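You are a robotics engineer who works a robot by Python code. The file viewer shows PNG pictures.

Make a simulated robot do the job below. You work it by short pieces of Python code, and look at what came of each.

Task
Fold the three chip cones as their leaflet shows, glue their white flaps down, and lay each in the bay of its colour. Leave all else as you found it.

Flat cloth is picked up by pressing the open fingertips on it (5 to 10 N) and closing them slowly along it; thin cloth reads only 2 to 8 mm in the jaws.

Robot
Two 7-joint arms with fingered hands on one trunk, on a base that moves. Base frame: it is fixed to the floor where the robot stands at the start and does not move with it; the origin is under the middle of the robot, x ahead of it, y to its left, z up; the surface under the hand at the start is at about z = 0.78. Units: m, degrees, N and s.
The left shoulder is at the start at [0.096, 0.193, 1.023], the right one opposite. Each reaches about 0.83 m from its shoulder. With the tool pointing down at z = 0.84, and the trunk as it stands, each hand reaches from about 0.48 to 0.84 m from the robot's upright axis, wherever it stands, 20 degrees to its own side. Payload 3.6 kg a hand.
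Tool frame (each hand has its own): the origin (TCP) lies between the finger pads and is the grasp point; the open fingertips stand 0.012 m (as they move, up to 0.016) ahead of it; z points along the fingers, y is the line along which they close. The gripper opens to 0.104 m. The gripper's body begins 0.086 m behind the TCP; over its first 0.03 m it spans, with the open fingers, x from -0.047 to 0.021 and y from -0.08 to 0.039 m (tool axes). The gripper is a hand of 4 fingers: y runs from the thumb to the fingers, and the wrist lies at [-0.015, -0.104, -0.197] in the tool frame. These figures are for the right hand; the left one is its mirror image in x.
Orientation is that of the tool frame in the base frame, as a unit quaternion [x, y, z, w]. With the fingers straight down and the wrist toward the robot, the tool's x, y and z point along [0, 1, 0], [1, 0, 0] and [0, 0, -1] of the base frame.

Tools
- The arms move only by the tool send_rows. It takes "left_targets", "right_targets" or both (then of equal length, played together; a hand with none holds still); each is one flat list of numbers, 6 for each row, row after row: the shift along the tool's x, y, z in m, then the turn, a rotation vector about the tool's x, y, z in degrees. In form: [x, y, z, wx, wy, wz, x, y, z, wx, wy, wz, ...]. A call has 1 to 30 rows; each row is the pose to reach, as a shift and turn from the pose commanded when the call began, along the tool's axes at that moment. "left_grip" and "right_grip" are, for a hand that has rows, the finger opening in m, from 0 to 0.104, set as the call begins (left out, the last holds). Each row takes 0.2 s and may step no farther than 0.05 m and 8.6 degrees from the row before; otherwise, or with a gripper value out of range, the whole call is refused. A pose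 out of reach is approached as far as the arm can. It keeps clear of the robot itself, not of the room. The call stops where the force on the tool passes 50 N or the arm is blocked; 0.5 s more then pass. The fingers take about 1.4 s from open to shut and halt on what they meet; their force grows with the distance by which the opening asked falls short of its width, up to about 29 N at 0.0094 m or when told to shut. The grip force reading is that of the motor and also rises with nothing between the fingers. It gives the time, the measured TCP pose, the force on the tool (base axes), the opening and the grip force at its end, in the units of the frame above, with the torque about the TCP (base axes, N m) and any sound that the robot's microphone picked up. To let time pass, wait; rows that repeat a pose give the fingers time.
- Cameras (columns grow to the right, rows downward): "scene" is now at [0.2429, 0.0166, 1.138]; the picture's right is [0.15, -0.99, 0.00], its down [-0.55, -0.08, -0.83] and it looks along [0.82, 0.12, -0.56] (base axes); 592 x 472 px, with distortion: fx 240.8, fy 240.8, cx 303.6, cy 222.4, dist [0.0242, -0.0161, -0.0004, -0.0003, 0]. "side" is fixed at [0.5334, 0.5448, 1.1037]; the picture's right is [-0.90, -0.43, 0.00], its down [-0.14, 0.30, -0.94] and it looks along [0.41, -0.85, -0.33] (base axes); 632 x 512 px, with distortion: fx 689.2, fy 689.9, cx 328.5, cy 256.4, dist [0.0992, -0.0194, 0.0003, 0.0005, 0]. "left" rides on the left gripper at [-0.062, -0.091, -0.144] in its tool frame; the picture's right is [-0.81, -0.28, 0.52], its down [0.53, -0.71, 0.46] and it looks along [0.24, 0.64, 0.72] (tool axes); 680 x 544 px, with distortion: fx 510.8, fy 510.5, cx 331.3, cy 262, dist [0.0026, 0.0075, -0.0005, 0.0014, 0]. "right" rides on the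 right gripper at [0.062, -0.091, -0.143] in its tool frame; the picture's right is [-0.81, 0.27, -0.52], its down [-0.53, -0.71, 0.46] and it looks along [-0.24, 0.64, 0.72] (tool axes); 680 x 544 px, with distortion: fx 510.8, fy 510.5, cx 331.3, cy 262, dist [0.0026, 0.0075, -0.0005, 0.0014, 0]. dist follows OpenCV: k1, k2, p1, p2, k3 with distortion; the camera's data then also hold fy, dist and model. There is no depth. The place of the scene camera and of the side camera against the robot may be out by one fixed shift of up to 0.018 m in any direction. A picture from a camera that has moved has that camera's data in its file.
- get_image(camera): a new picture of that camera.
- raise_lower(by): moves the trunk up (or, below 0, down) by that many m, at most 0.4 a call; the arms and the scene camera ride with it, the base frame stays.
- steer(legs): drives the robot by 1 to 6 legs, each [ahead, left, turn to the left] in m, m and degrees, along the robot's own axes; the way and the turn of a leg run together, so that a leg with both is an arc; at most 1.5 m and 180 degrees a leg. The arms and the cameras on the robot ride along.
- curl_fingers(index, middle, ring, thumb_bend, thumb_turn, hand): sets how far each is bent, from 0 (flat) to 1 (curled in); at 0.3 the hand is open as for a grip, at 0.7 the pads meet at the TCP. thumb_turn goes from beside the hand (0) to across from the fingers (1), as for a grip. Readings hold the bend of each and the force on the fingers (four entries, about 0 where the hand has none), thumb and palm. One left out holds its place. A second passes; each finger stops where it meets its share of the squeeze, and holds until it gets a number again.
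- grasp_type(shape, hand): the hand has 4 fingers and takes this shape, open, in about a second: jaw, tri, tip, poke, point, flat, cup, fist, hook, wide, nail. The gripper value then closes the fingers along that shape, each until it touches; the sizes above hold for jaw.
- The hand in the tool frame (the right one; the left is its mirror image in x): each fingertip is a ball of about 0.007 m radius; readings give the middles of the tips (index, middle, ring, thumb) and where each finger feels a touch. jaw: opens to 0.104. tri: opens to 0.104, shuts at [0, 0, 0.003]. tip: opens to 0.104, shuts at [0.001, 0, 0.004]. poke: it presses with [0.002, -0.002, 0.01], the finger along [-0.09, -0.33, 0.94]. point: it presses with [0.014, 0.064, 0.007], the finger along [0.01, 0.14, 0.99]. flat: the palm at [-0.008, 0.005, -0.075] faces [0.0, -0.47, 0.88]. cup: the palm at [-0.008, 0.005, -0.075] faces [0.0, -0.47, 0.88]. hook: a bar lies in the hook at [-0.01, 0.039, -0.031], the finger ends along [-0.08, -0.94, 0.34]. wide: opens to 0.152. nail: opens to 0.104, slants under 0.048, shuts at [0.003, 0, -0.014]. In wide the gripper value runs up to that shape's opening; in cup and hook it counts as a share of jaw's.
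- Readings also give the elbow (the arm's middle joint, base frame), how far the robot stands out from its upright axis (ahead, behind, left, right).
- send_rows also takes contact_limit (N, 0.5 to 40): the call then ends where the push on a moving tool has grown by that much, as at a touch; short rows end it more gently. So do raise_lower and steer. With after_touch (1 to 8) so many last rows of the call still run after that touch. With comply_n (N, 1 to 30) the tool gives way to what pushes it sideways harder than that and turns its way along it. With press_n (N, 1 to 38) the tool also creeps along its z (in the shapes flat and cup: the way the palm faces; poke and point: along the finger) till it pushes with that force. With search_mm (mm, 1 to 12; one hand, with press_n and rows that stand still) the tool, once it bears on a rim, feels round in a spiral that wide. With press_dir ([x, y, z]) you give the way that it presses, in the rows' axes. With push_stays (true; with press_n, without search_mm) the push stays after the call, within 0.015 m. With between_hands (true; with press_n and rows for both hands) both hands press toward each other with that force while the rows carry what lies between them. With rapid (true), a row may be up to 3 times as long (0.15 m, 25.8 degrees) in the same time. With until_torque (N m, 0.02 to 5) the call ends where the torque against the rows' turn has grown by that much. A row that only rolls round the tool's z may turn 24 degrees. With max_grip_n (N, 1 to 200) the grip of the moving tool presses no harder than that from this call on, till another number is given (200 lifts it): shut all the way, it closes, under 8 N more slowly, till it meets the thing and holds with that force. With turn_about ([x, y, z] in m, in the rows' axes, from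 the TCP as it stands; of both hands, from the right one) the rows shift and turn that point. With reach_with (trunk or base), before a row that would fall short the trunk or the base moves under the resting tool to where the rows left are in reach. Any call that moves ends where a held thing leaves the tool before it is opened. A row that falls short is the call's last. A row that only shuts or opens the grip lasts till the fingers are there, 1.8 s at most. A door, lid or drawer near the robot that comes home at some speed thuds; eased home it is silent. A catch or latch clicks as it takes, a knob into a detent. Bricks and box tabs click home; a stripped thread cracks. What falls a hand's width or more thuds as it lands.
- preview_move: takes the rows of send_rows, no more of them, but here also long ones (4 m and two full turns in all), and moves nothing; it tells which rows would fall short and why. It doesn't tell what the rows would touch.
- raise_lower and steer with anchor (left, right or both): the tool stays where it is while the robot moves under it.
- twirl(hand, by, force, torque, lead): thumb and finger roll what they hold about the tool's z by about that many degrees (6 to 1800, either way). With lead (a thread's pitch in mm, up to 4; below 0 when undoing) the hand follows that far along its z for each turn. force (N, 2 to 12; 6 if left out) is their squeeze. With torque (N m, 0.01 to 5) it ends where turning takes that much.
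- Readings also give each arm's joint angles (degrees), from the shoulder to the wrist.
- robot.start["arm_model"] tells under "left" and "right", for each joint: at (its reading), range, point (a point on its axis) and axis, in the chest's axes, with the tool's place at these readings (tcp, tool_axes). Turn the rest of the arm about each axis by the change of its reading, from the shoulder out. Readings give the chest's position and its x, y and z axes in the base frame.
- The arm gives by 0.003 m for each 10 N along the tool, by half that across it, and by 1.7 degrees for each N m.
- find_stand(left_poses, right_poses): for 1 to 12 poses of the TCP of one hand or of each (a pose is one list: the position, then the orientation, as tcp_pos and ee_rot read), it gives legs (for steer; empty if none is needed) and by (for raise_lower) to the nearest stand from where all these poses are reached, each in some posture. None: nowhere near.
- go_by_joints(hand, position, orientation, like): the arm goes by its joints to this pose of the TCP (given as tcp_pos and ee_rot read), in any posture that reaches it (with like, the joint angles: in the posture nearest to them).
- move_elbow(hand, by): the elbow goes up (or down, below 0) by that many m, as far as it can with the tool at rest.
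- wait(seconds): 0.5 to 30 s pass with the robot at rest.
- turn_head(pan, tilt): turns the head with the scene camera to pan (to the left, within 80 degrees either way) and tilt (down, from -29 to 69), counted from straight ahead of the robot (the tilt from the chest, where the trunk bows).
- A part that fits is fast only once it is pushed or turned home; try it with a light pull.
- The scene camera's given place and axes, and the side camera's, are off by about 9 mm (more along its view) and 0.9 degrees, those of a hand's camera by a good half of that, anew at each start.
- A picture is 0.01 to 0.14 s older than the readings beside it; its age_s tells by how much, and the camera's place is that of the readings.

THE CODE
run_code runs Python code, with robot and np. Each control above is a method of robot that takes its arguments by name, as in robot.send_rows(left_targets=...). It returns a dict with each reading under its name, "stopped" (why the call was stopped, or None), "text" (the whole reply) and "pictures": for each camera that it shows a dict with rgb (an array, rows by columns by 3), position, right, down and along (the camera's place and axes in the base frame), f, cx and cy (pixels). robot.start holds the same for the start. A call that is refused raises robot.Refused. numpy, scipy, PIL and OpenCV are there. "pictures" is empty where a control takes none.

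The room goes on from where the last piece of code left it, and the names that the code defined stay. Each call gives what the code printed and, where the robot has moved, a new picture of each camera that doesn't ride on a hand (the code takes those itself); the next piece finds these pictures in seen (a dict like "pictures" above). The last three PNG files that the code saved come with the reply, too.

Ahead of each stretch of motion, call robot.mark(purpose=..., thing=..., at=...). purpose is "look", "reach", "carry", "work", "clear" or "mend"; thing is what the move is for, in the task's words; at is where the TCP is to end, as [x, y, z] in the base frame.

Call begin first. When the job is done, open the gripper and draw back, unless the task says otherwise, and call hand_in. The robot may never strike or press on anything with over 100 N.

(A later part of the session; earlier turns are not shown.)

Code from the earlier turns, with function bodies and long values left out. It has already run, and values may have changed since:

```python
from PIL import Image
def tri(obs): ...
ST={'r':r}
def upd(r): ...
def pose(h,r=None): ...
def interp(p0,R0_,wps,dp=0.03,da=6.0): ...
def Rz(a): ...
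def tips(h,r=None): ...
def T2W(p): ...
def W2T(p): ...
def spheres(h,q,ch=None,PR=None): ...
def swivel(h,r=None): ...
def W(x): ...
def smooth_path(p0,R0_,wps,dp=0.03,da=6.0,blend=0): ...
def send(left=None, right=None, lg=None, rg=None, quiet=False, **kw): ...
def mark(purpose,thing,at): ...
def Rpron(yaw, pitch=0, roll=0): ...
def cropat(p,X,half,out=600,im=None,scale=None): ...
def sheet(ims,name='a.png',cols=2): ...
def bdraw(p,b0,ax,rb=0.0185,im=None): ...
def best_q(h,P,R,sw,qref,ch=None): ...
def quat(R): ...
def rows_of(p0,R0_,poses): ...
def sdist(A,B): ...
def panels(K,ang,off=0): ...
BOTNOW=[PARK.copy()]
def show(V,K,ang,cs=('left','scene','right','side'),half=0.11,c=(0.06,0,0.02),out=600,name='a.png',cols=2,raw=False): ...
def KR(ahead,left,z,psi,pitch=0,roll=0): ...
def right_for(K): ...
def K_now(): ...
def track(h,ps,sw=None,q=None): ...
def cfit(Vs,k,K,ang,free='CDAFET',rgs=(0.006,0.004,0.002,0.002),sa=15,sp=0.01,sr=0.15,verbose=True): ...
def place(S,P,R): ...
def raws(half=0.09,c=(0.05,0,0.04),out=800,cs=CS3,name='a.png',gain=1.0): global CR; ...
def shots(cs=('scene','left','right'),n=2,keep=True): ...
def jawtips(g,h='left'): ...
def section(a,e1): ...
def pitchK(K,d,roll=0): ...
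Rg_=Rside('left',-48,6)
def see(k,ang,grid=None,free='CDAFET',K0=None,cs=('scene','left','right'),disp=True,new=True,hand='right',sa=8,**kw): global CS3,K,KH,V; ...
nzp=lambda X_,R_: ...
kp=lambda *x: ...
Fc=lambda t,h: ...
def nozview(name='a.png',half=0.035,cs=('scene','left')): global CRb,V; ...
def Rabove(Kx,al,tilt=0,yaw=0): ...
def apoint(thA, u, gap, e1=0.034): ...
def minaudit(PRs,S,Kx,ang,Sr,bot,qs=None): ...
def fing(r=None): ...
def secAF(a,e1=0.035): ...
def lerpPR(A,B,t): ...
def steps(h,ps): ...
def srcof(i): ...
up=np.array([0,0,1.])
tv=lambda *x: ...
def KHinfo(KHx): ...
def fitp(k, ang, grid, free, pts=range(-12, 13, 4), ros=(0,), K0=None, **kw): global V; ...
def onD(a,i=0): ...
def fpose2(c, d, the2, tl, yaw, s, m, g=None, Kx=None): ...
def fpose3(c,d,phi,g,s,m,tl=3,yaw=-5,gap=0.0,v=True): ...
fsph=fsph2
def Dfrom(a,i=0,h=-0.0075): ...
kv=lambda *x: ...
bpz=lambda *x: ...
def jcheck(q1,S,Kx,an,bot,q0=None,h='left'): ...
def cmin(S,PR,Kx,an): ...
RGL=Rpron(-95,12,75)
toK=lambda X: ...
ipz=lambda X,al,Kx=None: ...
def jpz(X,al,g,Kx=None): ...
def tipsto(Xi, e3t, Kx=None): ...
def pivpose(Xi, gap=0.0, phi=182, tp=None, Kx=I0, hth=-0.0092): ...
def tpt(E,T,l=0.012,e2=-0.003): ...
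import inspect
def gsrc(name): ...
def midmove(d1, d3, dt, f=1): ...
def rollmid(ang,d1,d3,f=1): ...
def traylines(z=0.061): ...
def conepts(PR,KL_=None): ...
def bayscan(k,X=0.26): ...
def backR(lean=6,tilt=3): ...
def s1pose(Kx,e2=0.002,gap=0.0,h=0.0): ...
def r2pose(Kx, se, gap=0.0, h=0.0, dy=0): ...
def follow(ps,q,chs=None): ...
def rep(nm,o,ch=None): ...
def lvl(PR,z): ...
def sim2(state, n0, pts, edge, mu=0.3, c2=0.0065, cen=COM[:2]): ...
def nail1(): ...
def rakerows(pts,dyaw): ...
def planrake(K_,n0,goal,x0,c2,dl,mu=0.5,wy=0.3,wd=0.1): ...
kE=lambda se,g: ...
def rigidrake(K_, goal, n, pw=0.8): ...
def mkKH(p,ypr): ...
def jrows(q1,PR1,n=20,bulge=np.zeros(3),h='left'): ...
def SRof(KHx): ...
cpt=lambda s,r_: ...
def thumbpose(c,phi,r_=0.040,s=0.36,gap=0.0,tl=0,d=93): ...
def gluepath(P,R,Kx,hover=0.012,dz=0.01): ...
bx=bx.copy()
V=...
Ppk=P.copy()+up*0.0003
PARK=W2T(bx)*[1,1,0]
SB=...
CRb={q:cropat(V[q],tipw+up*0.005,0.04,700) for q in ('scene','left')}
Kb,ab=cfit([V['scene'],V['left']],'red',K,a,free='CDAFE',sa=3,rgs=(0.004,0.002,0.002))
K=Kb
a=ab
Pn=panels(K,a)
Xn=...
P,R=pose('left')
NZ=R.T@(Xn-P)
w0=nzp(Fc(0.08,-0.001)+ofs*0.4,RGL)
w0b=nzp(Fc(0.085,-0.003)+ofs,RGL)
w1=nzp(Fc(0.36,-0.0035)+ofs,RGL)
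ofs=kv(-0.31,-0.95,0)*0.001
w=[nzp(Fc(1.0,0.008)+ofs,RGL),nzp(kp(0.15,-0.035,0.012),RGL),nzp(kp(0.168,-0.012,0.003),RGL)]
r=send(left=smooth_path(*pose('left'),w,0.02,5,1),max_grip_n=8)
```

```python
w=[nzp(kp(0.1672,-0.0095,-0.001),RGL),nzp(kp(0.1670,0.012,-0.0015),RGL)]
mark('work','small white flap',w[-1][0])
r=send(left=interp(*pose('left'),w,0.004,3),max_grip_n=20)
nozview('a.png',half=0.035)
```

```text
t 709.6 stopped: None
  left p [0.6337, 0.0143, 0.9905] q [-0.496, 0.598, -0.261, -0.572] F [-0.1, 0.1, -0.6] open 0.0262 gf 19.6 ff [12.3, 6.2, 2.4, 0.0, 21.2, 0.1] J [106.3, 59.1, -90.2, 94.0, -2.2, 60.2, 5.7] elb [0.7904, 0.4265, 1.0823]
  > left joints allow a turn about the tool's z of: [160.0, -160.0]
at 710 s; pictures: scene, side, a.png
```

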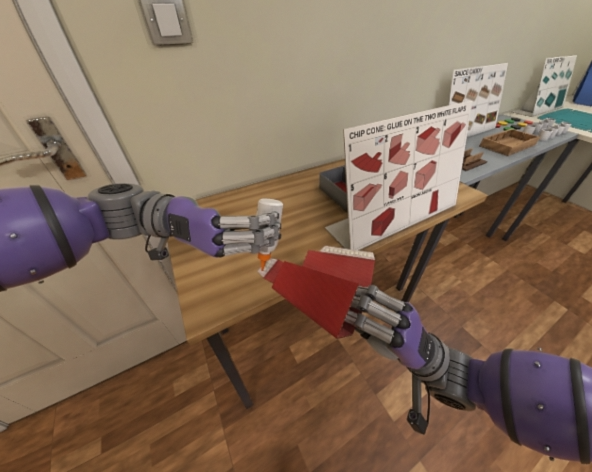

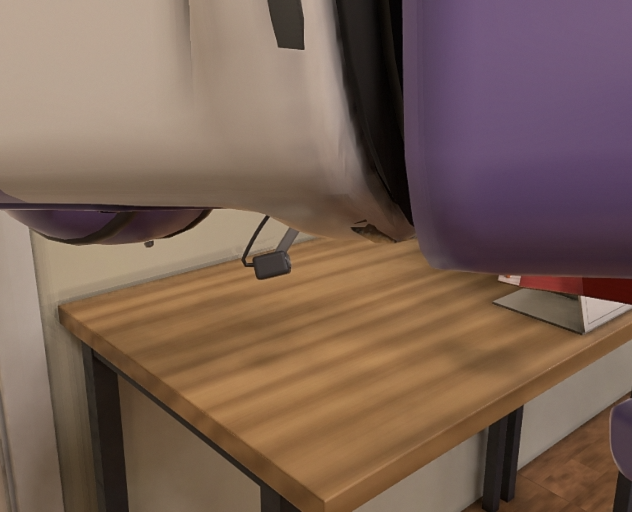

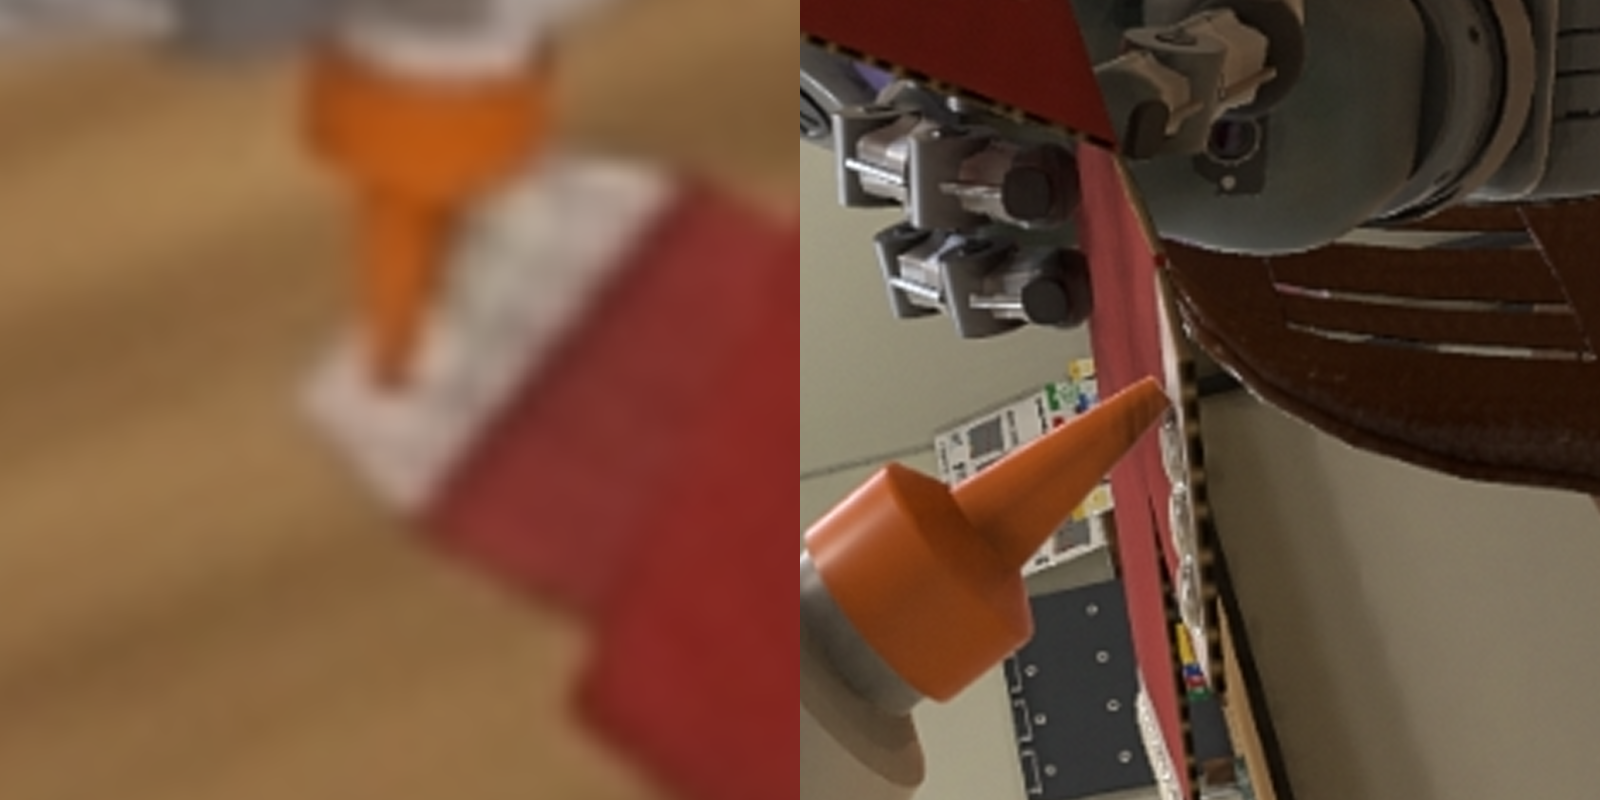

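```python
K=K_now(); AR=np.array([58.3,93.7,0,0,0,0.])
KC=KR(0.45,-0.06,0.905,28,0,-15); PRr=right_for(KC); P,R=pose('left'); Sr=place(fsph('right')[0],*pose('right'))
w=[(P+up*0.035+tv(0.02,0.02,0),Rpron(-90,12,55)),(T2W([0.045,-0.125,0.24]),Rpron(-75,10,-5)),(T2W([0.07,-0.07,0.16]),Rpron(-58,7,-60)),(Ppk+up*0.045,Rg_),(Ppk+up*0.008,Rg_)]
psl=smooth_path(P,R,w,0.032,8.3,2); tr=track('left',psl); m=minaudit(psl[1:],SB,K,AR,Sr,None,[q for q,e in tr[1:]]); print(len(psl),m,[q.round().astype(int).tolist() for q,e in tr[::5]],tr[-1][0].round(),steps('left',psl))
psr2=[pose('right')]*9+smooth_path(*pose('right'),[PRr],0.02,4); print(track('right',psr2)[-1])
t=robot.preview_move(left_targets=rows_of(*pose('left'),psl))['text']; print(t[:40])
assert t.startswith('every') and m['cone']>0.008
mark('carry','glue bottle',Ppk)
r=send(left=psl[:2],max_grip_n=6,quiet=True)
r=send(left=psl[2:]+[(Ppk+up*0.003,Rg_)],right=psr2)
r=send(left=[(Ppk+up*0.001,Rg_),(Ppk-up*0.001,Rg_),(Ppk-up*0.002,Rg_)],contact_limit=1.5); print(W2T(pose('left')[0]),swivel('left'))
V=shots(('scene','left','side')); CRb={q:cropat(V[q],bx+up*0.06,0.08,600) for q in ('scene','left','side')}
sheet([bdraw(c,bx,up,im=c['rgb'].copy()) for c in CRb.values()],'a.png',3)
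```

```text
25 {'table': 0.009, 'wall': 0.325, 'leaf': 0.287, 'tray': 0.385, 'cone': 0.027, 'right': 0.126} [[105, 61, -89, 95, 2, 59, 8], [93, 69, -84, 104, 34, 51, 8], [78, 73, -79, 117, 76, 49, -7], [66, 69, -79, 123, 105, 69, -11], [59, 61, -75, 125, 127, 85, 0]] [ 54.  55. -74. 116. 133.  87.  14.] (np.float64(0.019), np.float64(8.1))
(array([ 69.6168,  46.4528, -91.9247, 100.4815,  59.2701,  69.7604, -45.2134]), np.float64(2.3564202866673774e-06))
every row is in reach
left fingertips at
t 715.8 stopped: None
  left p [0.7774, 0.1037, 0.8281] q [0.421, 0.611, -0.382, 0.551] F [0.0, 0.3, -1.0] open 0.0286 gf 6.0 ff [4.2, 1.9, 0.5, 0.1, 6.8, 0.0] J [55.6, 54.2, -75.6, 115.4, 132.8, 87.5, 15.3] elb [0.7313, 0.4855, 0.949]
  right p [0.5102, -0.0224, 0.9003] q [0.489, 0.466, 0.28, 0.682] F [0.2, -0.4, 0.4] open 0.0002 gf 24.2 ff [16.4, 1.4, 4.4, 0.0, 22.3, 0.0] J [69.2, 46.7, -91.4, 100.9, 59.2, 69.4, -45.4] elb [0.0744, -0.0219, 0.9445]
  > left joints allow a turn about the tool's z of: [360.0, -40.0]
  > right joints allow a turn about the tool's z of: [170.0, -260.0]
t 716.9 stopped: stopped in row 3 (left hand): the force on the tool changed by as much as was asked; the commanded pose now lies on the row's line, as far along as the tool got
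  left p [0.7784, 0.1055, 0.8241] q [0.422, 0.612, -0.379, 0.55] F [-0.4, 0.0, 0.6] open 0.0284 gf 5.6 ff [4.2, 2.0, 1.0, 0.1, 7.3, 0.1] J [55.3, 54.4, -75.5, 115.0, 132.7, 87.2, 15.5] elb [0.7305, 0.4896, 0.9481]
  > left joints allow a turn about the tool's z of: [360.0, -40.0]
  > stopped in row 3 (left hand): the force on the tool changed by as much as was asked; the commanded pose now lies on the row's line, as far along as the tool got
[ 0.0841 -0.047   0.0451] 83
at 717 s; pictures: scene, side, a.png
```

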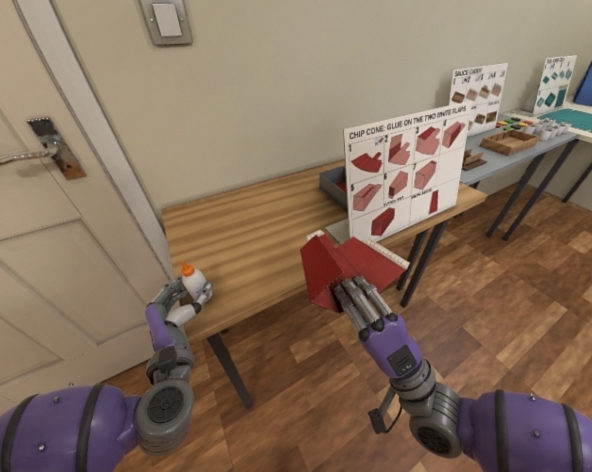

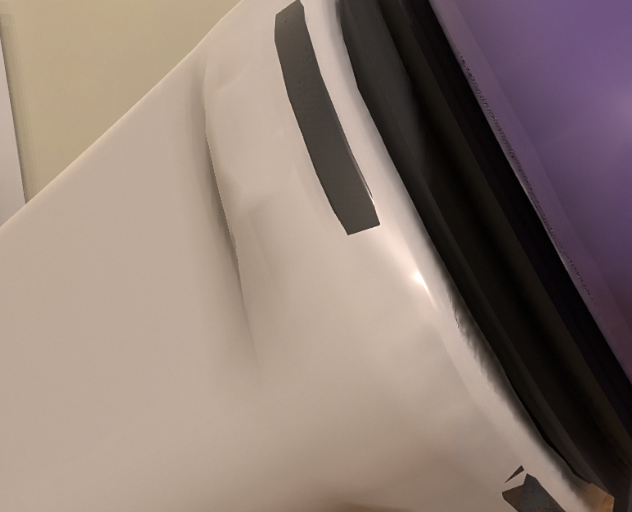

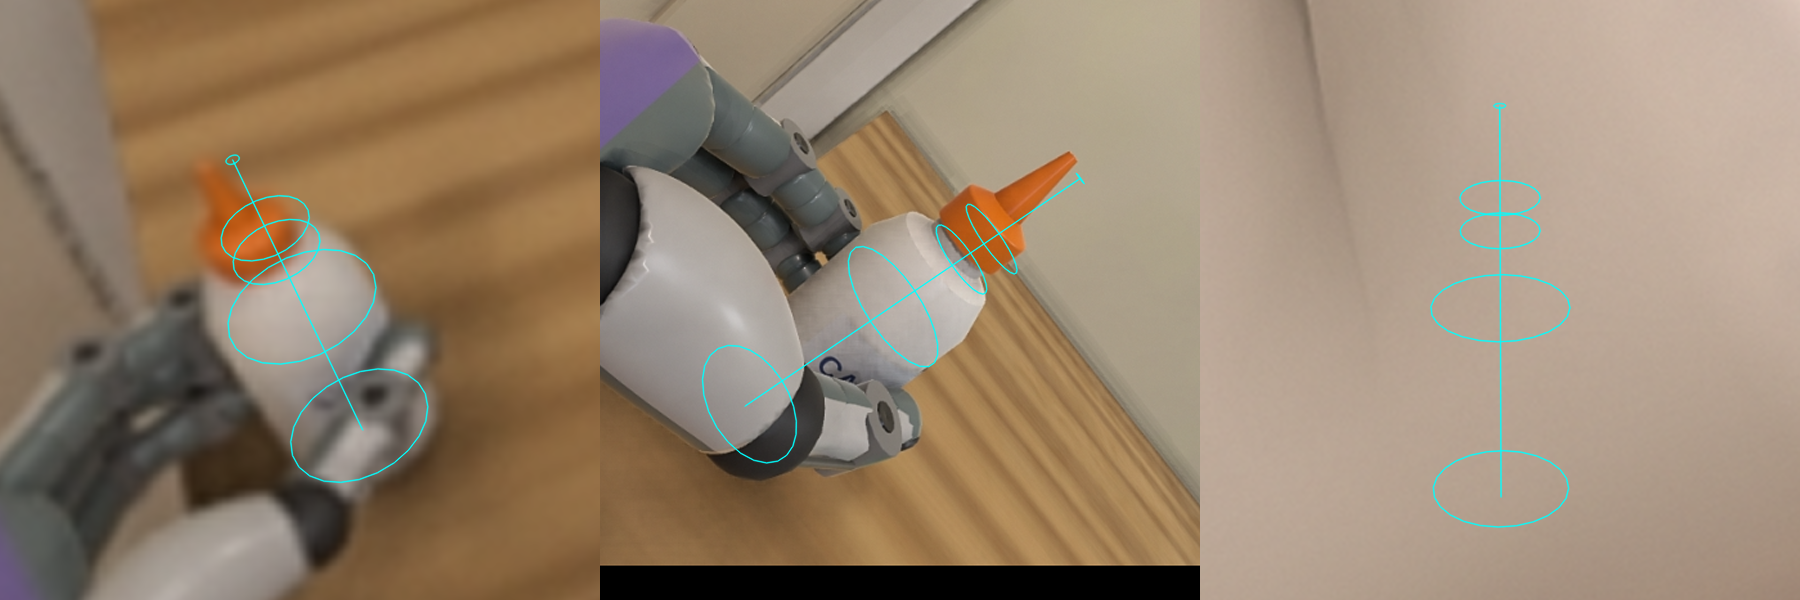

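```python
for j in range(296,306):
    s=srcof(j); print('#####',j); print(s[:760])
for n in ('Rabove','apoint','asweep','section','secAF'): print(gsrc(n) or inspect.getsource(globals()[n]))
```

```text
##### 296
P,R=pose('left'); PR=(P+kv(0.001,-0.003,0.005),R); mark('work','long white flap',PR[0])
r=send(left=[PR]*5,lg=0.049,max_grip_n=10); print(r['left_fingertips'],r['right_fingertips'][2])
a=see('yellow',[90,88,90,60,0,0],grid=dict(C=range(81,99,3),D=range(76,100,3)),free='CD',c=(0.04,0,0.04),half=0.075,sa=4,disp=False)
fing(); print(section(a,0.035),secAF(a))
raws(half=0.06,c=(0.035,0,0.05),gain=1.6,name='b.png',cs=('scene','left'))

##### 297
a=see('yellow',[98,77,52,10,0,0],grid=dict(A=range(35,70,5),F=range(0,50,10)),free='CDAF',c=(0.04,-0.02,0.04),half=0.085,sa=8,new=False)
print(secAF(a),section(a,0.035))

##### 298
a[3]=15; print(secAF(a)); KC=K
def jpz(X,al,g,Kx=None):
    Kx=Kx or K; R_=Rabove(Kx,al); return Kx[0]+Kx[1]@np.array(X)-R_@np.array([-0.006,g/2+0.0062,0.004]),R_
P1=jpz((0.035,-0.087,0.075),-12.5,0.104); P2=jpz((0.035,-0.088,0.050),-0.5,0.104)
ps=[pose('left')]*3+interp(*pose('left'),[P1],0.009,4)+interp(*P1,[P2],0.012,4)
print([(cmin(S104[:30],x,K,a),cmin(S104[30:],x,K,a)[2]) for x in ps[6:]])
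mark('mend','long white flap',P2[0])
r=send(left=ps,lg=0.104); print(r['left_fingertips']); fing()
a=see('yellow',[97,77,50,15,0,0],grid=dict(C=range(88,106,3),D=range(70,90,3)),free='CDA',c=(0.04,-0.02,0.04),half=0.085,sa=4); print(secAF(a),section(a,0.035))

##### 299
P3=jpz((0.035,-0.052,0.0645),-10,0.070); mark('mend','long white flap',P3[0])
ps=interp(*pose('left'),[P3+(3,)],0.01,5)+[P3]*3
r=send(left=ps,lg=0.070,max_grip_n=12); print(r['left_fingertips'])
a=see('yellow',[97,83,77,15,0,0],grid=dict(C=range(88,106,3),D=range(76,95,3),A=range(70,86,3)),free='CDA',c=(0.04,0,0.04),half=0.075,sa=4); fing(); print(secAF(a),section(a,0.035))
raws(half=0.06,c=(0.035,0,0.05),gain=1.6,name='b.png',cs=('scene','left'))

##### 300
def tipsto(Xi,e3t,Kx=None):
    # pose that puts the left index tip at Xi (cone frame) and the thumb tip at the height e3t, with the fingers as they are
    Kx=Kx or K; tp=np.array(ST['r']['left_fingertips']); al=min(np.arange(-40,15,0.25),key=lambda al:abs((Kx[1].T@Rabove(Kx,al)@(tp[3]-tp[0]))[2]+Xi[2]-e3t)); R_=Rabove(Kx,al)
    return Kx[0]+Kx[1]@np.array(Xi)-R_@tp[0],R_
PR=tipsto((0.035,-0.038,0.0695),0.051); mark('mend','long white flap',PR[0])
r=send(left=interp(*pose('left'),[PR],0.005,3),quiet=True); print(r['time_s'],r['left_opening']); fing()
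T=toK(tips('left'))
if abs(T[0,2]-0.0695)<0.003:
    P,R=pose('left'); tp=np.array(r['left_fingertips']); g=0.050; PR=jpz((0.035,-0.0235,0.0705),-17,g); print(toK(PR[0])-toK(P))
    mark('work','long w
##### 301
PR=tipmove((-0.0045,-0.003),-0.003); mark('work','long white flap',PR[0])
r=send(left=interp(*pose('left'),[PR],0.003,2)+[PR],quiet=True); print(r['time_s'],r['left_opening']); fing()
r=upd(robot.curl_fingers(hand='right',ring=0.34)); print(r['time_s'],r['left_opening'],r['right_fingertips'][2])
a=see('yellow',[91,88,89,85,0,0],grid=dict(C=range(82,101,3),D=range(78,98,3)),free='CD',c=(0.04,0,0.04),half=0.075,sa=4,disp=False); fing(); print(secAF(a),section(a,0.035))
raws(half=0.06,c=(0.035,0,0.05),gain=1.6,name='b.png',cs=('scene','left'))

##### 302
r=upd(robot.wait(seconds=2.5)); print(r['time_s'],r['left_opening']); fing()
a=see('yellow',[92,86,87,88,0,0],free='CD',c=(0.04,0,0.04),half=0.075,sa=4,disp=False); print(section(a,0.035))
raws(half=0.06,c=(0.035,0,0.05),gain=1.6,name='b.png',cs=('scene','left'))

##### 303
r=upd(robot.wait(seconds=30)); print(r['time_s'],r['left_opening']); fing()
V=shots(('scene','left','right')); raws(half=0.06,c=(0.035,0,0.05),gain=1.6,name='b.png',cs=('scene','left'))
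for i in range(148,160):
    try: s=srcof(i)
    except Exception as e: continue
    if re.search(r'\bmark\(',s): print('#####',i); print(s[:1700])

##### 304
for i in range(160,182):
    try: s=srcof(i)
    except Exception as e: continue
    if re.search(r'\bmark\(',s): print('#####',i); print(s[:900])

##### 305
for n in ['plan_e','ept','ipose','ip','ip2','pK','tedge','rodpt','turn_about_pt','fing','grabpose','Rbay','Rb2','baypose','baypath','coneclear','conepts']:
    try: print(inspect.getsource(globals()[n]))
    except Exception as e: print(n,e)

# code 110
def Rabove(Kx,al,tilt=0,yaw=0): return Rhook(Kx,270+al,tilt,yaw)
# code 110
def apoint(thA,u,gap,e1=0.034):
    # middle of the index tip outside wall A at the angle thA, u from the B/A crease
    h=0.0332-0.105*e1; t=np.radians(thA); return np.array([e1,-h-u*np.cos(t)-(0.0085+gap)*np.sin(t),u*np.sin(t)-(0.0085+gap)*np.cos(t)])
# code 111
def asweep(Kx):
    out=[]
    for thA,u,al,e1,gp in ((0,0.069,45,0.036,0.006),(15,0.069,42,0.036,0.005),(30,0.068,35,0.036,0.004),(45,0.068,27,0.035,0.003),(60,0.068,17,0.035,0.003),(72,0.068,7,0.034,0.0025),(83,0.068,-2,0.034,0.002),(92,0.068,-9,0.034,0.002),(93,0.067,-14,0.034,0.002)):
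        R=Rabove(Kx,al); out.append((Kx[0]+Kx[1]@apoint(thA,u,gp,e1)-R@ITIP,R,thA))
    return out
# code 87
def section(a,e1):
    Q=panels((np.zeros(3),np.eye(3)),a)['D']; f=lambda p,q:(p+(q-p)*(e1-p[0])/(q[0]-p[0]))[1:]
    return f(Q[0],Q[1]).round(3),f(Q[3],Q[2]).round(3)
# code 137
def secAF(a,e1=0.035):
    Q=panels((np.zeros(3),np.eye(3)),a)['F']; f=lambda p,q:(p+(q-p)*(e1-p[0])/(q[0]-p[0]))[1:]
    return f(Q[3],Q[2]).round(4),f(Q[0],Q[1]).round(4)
at 717 s; pictures: none, as the robot has not moved
```

```python
S104=fsph('left',jawtips(0.104))[0]
a=see('red',AR,free='CDAE',disp=False,cs=('scene','right')); KC=K; a[2]=0; a[4]=0; SrC=np.vstack([place(fsph('right')[0],*pose('right')),spheres('right',np.array(ST['r']['right_joint angles']))[:11]])
IT104=np.array([-0.006,0.059,0.003])
def ipz(X,al,it=IT104,Kx=None): Kx=Kx or K; R_=Rabove(Kx,al); return Kx[0]+Kx[1]@np.array(X)-R_@it,R_
P,R=pose('left'); Pb,Rb=T2W([0.085,-0.06,0.175]),Rpron(-60,20,-60)
ps0=smooth_path(P,R,[(P+up*0.06,R),(Pb,Rb)],0.025,7,1); tr0=track('left',ps0); qb=tr0[-1][0]; print(tr0[-1],minaudit(ps0,S104,KC,a,SrC,PARK))
A0=ipz(apoint(0,0.069,0.005,0.036),46); M_=(KC[0]+KC[1]@np.array([0.075,-0.04,0.18]),Rabove(KC,27))
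S0=(A0[0]+kv(0,-0.024,-0.001),A0[1]); S1=(A0[0]+kv(0.01,-0.028,0.05),Rabove(KC,40))
SWA=((0,0.069,46,0.036,0.005),(15,0.069,44,0.036,0.004),(30,0.068,39,0.036,0.003),(45,0.068,30,0.035,0.002),(60,0.068,19,0.035,0.002),(72,0.068,9,0.035,0.001),(82,0.068,-1,0.035,0.001),(87,0.068,-11,0.035,0.001))
wps=[ipz(apoint(th,u,gp,e1),al) for th,u,al,e1,gp in SWA]
for (th,*_),x in zip(SWA,wps): print(th,cmin(S104[30:],x,KC,[58,94,th,0,0,0]),round(float(sdist(place(S104,*x),SrC)),3),toK(place(S104,*x)[38,:3]))
ps=smooth_path(*M_,[S1,S0],0.03,7,1); print([cmin(S104,x,KC,a) for x in ps])
for sw in (60,72,85):
    qm=best_q('left',*M_,sw,np.array([100,30,-60,100,85,-80,0]))
    if qm is None: continue
    tr=track('left',ps+wps+[ipz((0.035,-0.02,0.069),-17,np.array([-0.006,0.03,0.004]))],q=qm)
    print(sw,qm.round(),*jcheck(qm,S104,KC,a,PARK,qb),tr[len(ps)][0].round(),tr[-1][0].round(),round(max(e for q,e in tr),4))
```

```text
fit [48, 80] inl 0.99 ang {'C': 58.8, 'D': 92.5, 'A': -3.1, 'F': 0.0, 'E': 0.3, 'T': 0.0} sd [0.7 0.4 0.2 0.9 1.4 1.2 0.6]
in hand (array([ 0.0335,  0.0094, -0.0024]), array([-2.9,  5.9,  6.1]))
(array([ 69.4412,  75.2584, -74.8026, 134.2931, 139.5395,  69.1838, -18.796 ]), np.float64(1.04134010199099e-05)) {'table': 0.03, 'wall': 0.33, 'leaf': 0.368, 'tray': 0.422, 'bottle': 0.031, 'cone': 0.154, 'right': 0.213}
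0 ('D', 8, 0.018) 0.046 [ 0.042  -0.0161  0.0724]
15 ('D', 8, 0.018) 0.06 [ 0.042  -0.0141  0.0888]
30 ('D', 8, 0.017) 0.062 [ 0.042  -0.0019  0.0993]
45 ('D', 8, 0.016) 0.057 [0.041  0.0178 0.1006]
60 ('D', 8, 0.018) 0.052 [0.041  0.0397 0.0929]
72 ('D', 8, 0.016) 0.048 [0.041  0.0579 0.0808]
82 ('D', 8, 0.007) 0.044 [0.041  0.0706 0.0644]
87 ('C', 8, 0.005) 0.043 [0.041  0.0743 0.0452]
[('D', 38, 0.101), ('D', 38, 0.081), ('F', 9, 0.063), ('F', 9, 0.039), ('F', 9, 0.017), ('F', 9, 0.013)]
60 [ 119.   15.  -53.   87.   82. -101.    6.] {'table': 0.138, 'wall': 0.33, 'leaf': 0.197, 'tray': 0.343, 'bottle': 0.049, 'cone': 0.033, 'right': 0.082} dev 0.063 sink 0.000 [ 113.   -2.  -70.   68.   74. -100.    4.] [ 73.  42. -45. 127.  63. -47.   3.] 0.0001
72 [126.  19. -64.  87.  90. -93.   7.] {'table': 0.138, 'wall': 0.33, 'leaf': 0.197, 'tray': 0.336, 'bottle': 0.049, 'cone': 0.031, 'right': 0.082} dev 0.062 sink 0.000 [119.  -1. -79.  68.  84. -94.   5.] [ 86.  49. -61. 127.  62. -36.  11.] 0.0002
85 [134.  22. -77.  87.  99. -84.   6.] {'table': 0.138, 'wall': 0.33, 'leaf': 0.195, 'tray': 0.328, 'bottle': 0.049, 'cone': 0.029, 'right': 0.082} dev 0.062 sink 0.000 [126.  -0. -90.  68.  94. -86.   5.] [101.  52. -78. 127.  58. -27.  21.] 0.0002
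at 717 s; pictures: none, as the robot has not moved
```

```python
qm=best_q('left',*M_,72,np.array([100,30,-60,100,85,-80,0]))
mark('clear','glue bottle',Pb)
r=send(left=[(P,R)]*2+ps0,lg=0.104,max_grip_n=20,quiet=True); BOTNOW[0]=PARK.copy(); m=jcheck(qm,S104,KC,a,PARK); print(r['left_joint angles'],m)
assert min(m[0].values())>0.022
mark('reach','red chip cone',S0[0])
r=upd(robot.go_by_joints(hand='left',position=W(M_[0]),orientation=quat(M_[1]),like=qm.round(1).tolist())); print(r['left_joint angles'])
r=send(left=smooth_path(*pose('left'),[S1,S0],0.03,7,1)); print(r['left_fingertips'])
a=see('red',a,free='CDAE'); print(toK(tips('left')))
```

```text
[66.5, 75.1, -71.6, 134.6, 139.7, 68.9, -19.6] ({'table': 0.138, 'wall': 0.331, 'leaf': 0.198, 'tray': 0.338, 'bottle': 0.05, 'cone': 0.033, 'right': 0.082}, 'dev 0.061 sink 0.000')
[127.8, 19.0, -65.9, 87.1, 91.8, -92.1, 6.8]
t 726.5 stopped: None
  left p [0.477, -0.0998, 0.9537] q [0.932, -0.241, 0.072, -0.26] F [0.7, -0.2, -0.1] open 0.1034 gf 0.1 ff [0.1, 0.0, 0.0, 0.0, 0.0, 0.1] J [125.9, -5.7, -87.3, 59.2, 92.3, -88.6, 2.0] elb [0.605, 0.1437, 1.154]
  > left joints allow a turn about the tool's z of: [30.0, -70.0]
[[-0.0059, 0.0571, 0.0032], [0.0108, 0.0594, 0.004], [0.0283, 0.0605, 0.0007], [0.0007, -0.0609, 0.0018]]
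fit [44, 29, 89] inl 0.98 ang {'C': 58.3, 'D': 93.0, 'A': -3.1, 'F': 0.0, 'E': 0.4, 'T': 0.0} sd [0.6 0.4 0.2 0.8 1.2 1.  0.6]
in hand (array([ 0.0334,  0.0098, -0.0027]), array([-2.6,  6.1,  4.6]))
[[ 0.0356 -0.1216 -0.0194]
 [ 0.0523 -0.1227 -0.0216]
 [ 0.0697 -0.126  -0.0202]
 [ 0.0428 -0.0432  0.0688]]
at 727 s; pictures: scene, side, a.png
```

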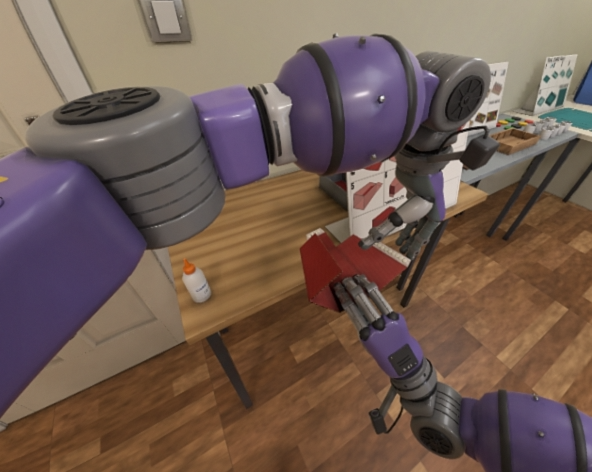

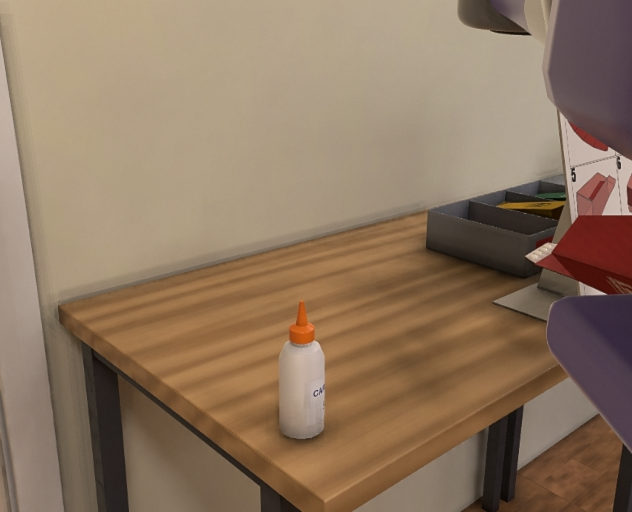

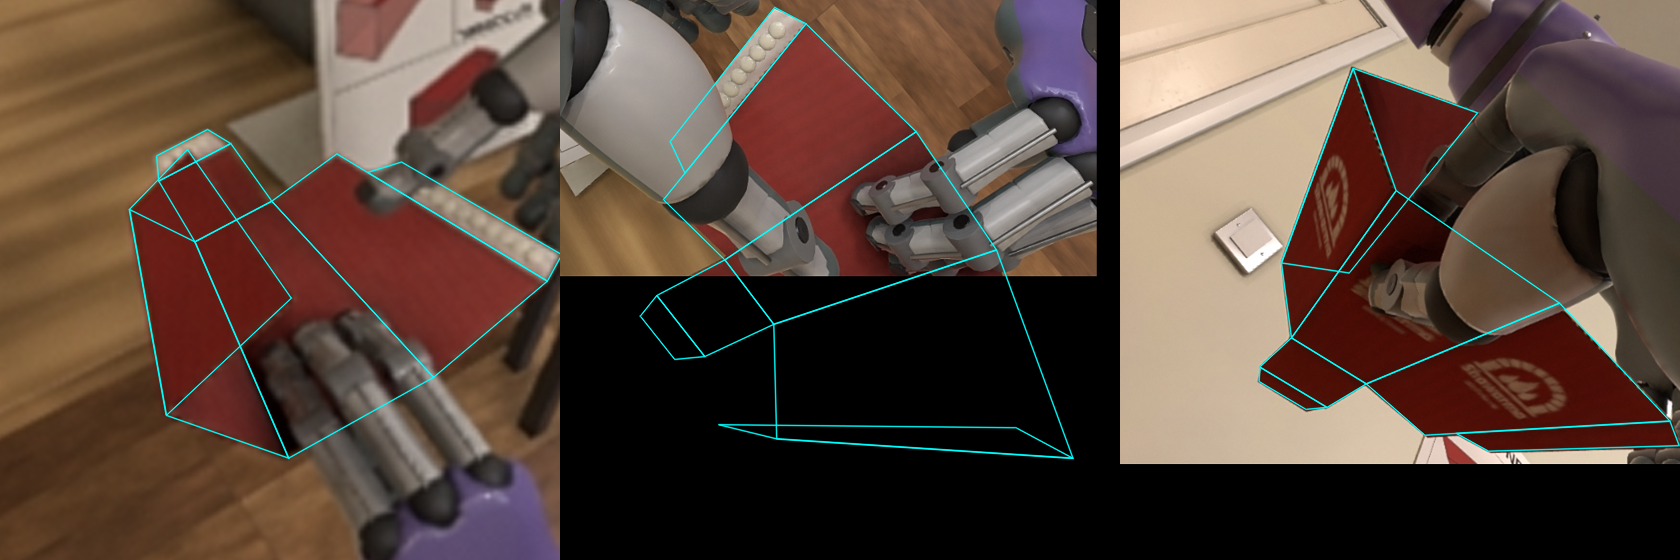

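```python
KC=K; IT=np.array(ST['r']['left_fingertips'][0]); IT[1]=0.058
wps=[ipz(apoint(th,u,gp,e1),al,IT,pitchK(KC,0,-1.5*min(1,i/2))) for i,(th,u,al,e1,gp) in enumerate(SWA[:-1])]
ps=interp(*pose('left'),wps,0.014,6); print(len(ps),track('left',ps)[-1])
mark('work','panel with the long white flap',wps[-1][0])
r=send(left=ps); print(r.get('left_touch'),r['right_finger forces'])
a=see('red',[58,93,82,0,0,0],grid=dict(A=range(70,95,5),F=(0,15,30)),free='CDAF',c=(0.05,0,0.04),half=0.1,sa=5)
print(toK(tips('left')),toK(tips('right')),section(a,0.035),secAF(a))
```

```text
14 (array([107.3123,  47.4068, -75.2563, 124.5079,  69.5812, -44.7654,  17.9573]), np.float64(1.1179798410529502e-05))
t 729.9 stopped: None
  left p [0.5269, -0.0048, 0.9691] q [0.955, -0.244, -0.04, 0.161] F [0.3, -0.2, 0.2] open 0.105 gf 0.0 ff [0.2, 0.0, 0.0, 0.1, 0.0, 0.1] J [105.7, 47.7, -73.9, 125.0, 69.2, -45.1, 17.7] elb [0.784, 0.3635, 1.0729]
  > left joints allow a turn about the tool's z of: [190.0, -140.0]
None [15.8, 2.8, 3.2, 0.0, 21.8, 0.0]
coarse [(3882, [58.0, 93.0, 90.0, 30.0, 0.0, 0.0]), (4134, [58.0, 93.0, 90.0, 15.0, 0.0, 0.0]), (4410, [58.0, 93.0, 85.0, 30.0, 0.0, 0.0])]
fit [26, 54, 63] inl 0.93 ang {'C': 58.6, 'D': 95.0, 'A': 84.6, 'F': 30.0, 'E': 0.0, 'T': 0.0} sd [0.6 0.4 0.2 0.9 1.1 0.7 5. ]
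in hand (array([ 0.0336,  0.0094, -0.0028]), array([-2.8,  5.4,  3.7]))
[[ 0.0353 -0.0485  0.0697]
 [ 0.0519 -0.048   0.0674]
 [ 0.0694 -0.049   0.0705]
 [ 0.0415  0.0723  0.066 ]] [[ 0.0371  0.0158  0.0017]
 [ 0.0381 -0.0013  0.0029]
 [ 0.0356 -0.0185  0.0027]
 [ 0.0373  0.0095 -0.0086]] (array([0.061, 0.052]), array([0.009, 0.076])) (array([-0.0352,  0.0599]), array([-0.029 ,  0.0737]))
at 730 s; pictures: scene, side, a.png
```

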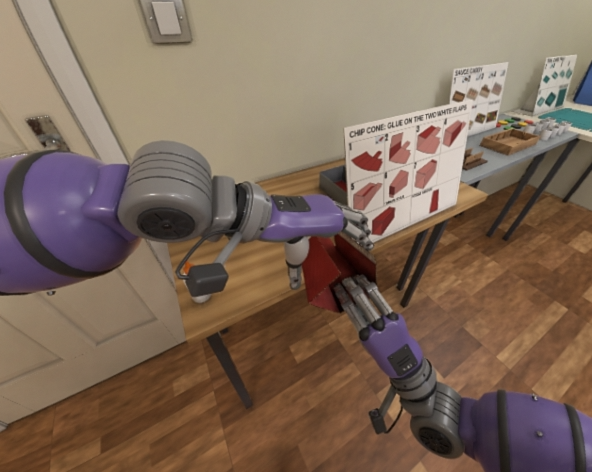

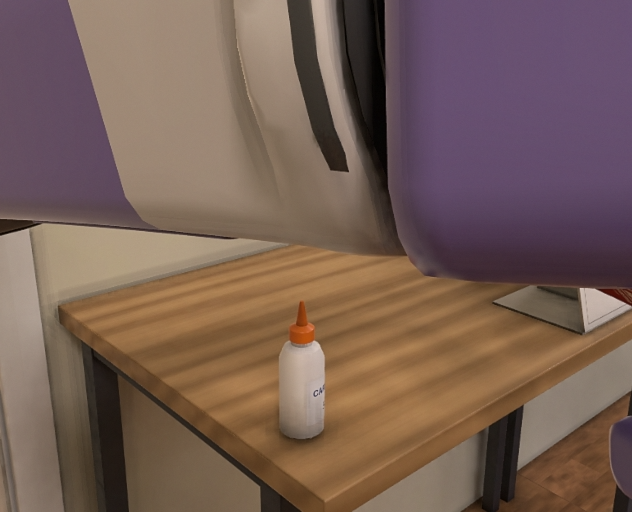

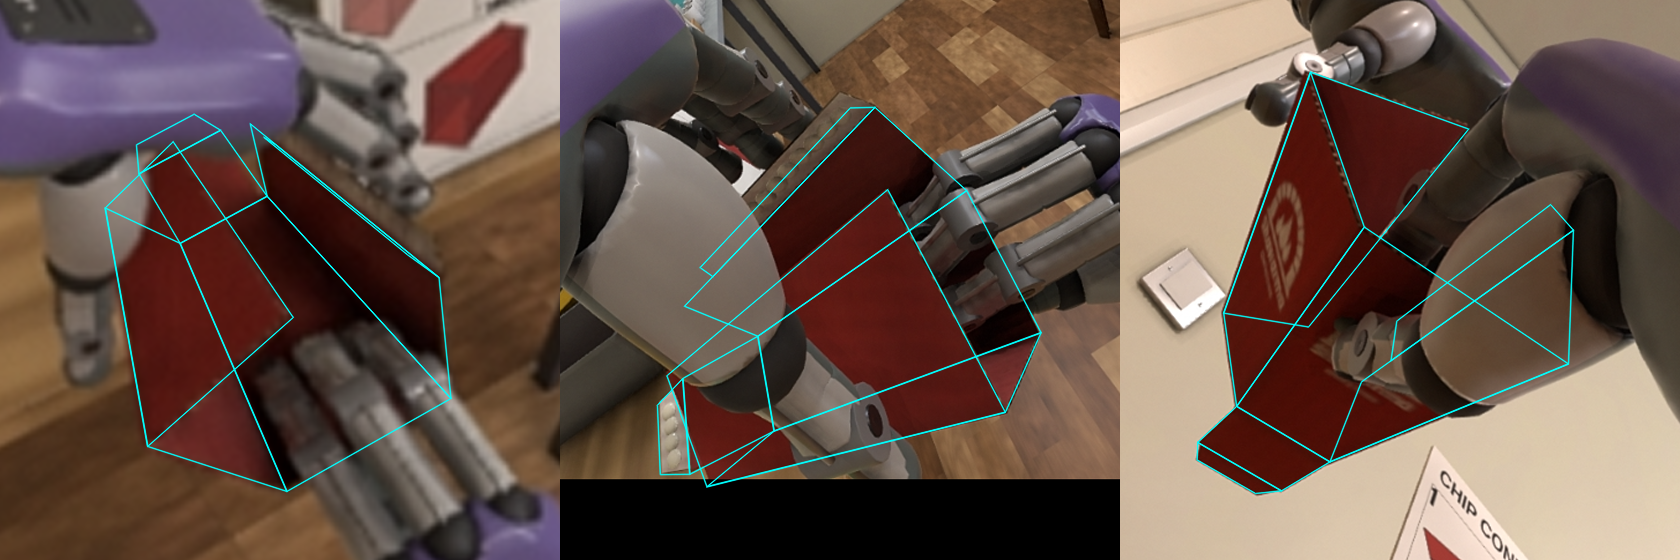

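```python
IT=np.array(ST['r']['left_fingertips'][0]); Sl=fsph('left')[0]
P2=ipz((0.035,-0.0465,0.068),-11,IT); ps=interp(*pose('left'),[P2],0.01,5); print([cmin(Sl[30:],x,K,[58.5,94,0,0,0,0]) for x in ps],toK(place(Sl,*P2)[38,:3]))
P3=jpz((0.035,-0.0445,0.0675),-13,0.070)
mark('work','red chip cone',P3[0])
r=send(left=ps,quiet=True)
r=send(left=[lerpPR(P2,P3,0.6),P3,P3,P3],lg=0.070,max_grip_n=12); print(r['left_fingertips'])
a=see('red',[90,93,84,3,0,0],grid=dict(C=range(82,101,3),D=range(85,100,4),A=range(78,94,3)),free='CDA',c=(0.04,0,0.04),half=0.075,sa=4); fing(); print(secAF(a),section(a,0.035))
raws(half=0.06,c=(0.035,0,0.05),gain=1.6,name='b.png',cs=('scene','left'))
```

```text
[('D', 8, 0.004), ('C', 8, 0.004)] [0.0415 0.0721 0.0451]
t 732.5 stopped: None
  left p [0.5197, -0.0209, 0.9659] q [0.935, -0.241, -0.053, 0.256] F [0.7, 1.7, -0.5] open 0.0685 gf 9.4 ff [2.3, 0.0, 0.1, 0.1, 3.4, 0.0] J [98.5, 48.9, -73.0, 125.7, 57.9, -33.0, 20.2] elb [0.7816, 0.3776, 1.0485]
  > left joints allow a turn about the tool's z of: [10.0, -90.0]
[[-0.0062, 0.0404, 0.0052], [0.0103, 0.0411, 0.0037], [0.0289, 0.0413, 0.0002], [0.0005, -0.0344, 0.0036]]
coarse [(3080, [97.0, 93.0, 93.0, 3.0, 0.0, 0.0]), (3087, [97.0, 89.0, 93.0, 3.0, 0.0, 0.0]), (3139, [97.0, 97.0, 93.0, 3.0, 0.0, 0.0])]
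fit [19, 41, 51] inl 0.92 ang {'C': 95.6, 'D': 96.2, 'A': 90.6, 'F': 3.0, 'E': 0.0, 'T': 0.0} sd [0.7 0.6 0.2 0.9 1.2 0.8]
in hand (array([ 0.034 ,  0.0083, -0.0026]), array([-2.6,  5. ,  4.9]))
  left bend [0.43, 0.44, 0.43, 0.44, 1.0] ff [2.3, 0.0, 0.1, 0.1, 3.4, 0.0] tips in K [[0.0366, -0.0443, 0.0667], [0.0531, -0.0446, 0.0683], [0.0717, -0.0441, 0.0718], [0.0436, 0.0286, 0.0498]] touch [[-0.0078, 0.0364, 0.0013], None, None, [-0.0003, -0.0277, 0.0052]]
  right bend [0.7, 0.71, 0.71, 0.71, 1.0] ff [17.7, 2.8, 2.1, 0.1, 22.3, 0.0] tips in K [[0.0376, 0.0148, 0.0018], [0.0385, -0.0023, 0.0034], [0.0352, -0.0181, 0.0027], [0.0363, 0.0083, -0.0078]] touch [[0.0062, 0.001, 0.0037], [-0.0094, -0.0013, 0.0021], [-0.0271, -0.0031, -0.0001], [-0.0007, -0.002, 0.0026]]
(array([-0.0289,  0.06  ]), array([-0.0279,  0.0753])) (array([0.024, 0.06 ]), array([-0.032,  0.047]))
at 733 s; pictures: scene, side, a.png, b.png
```

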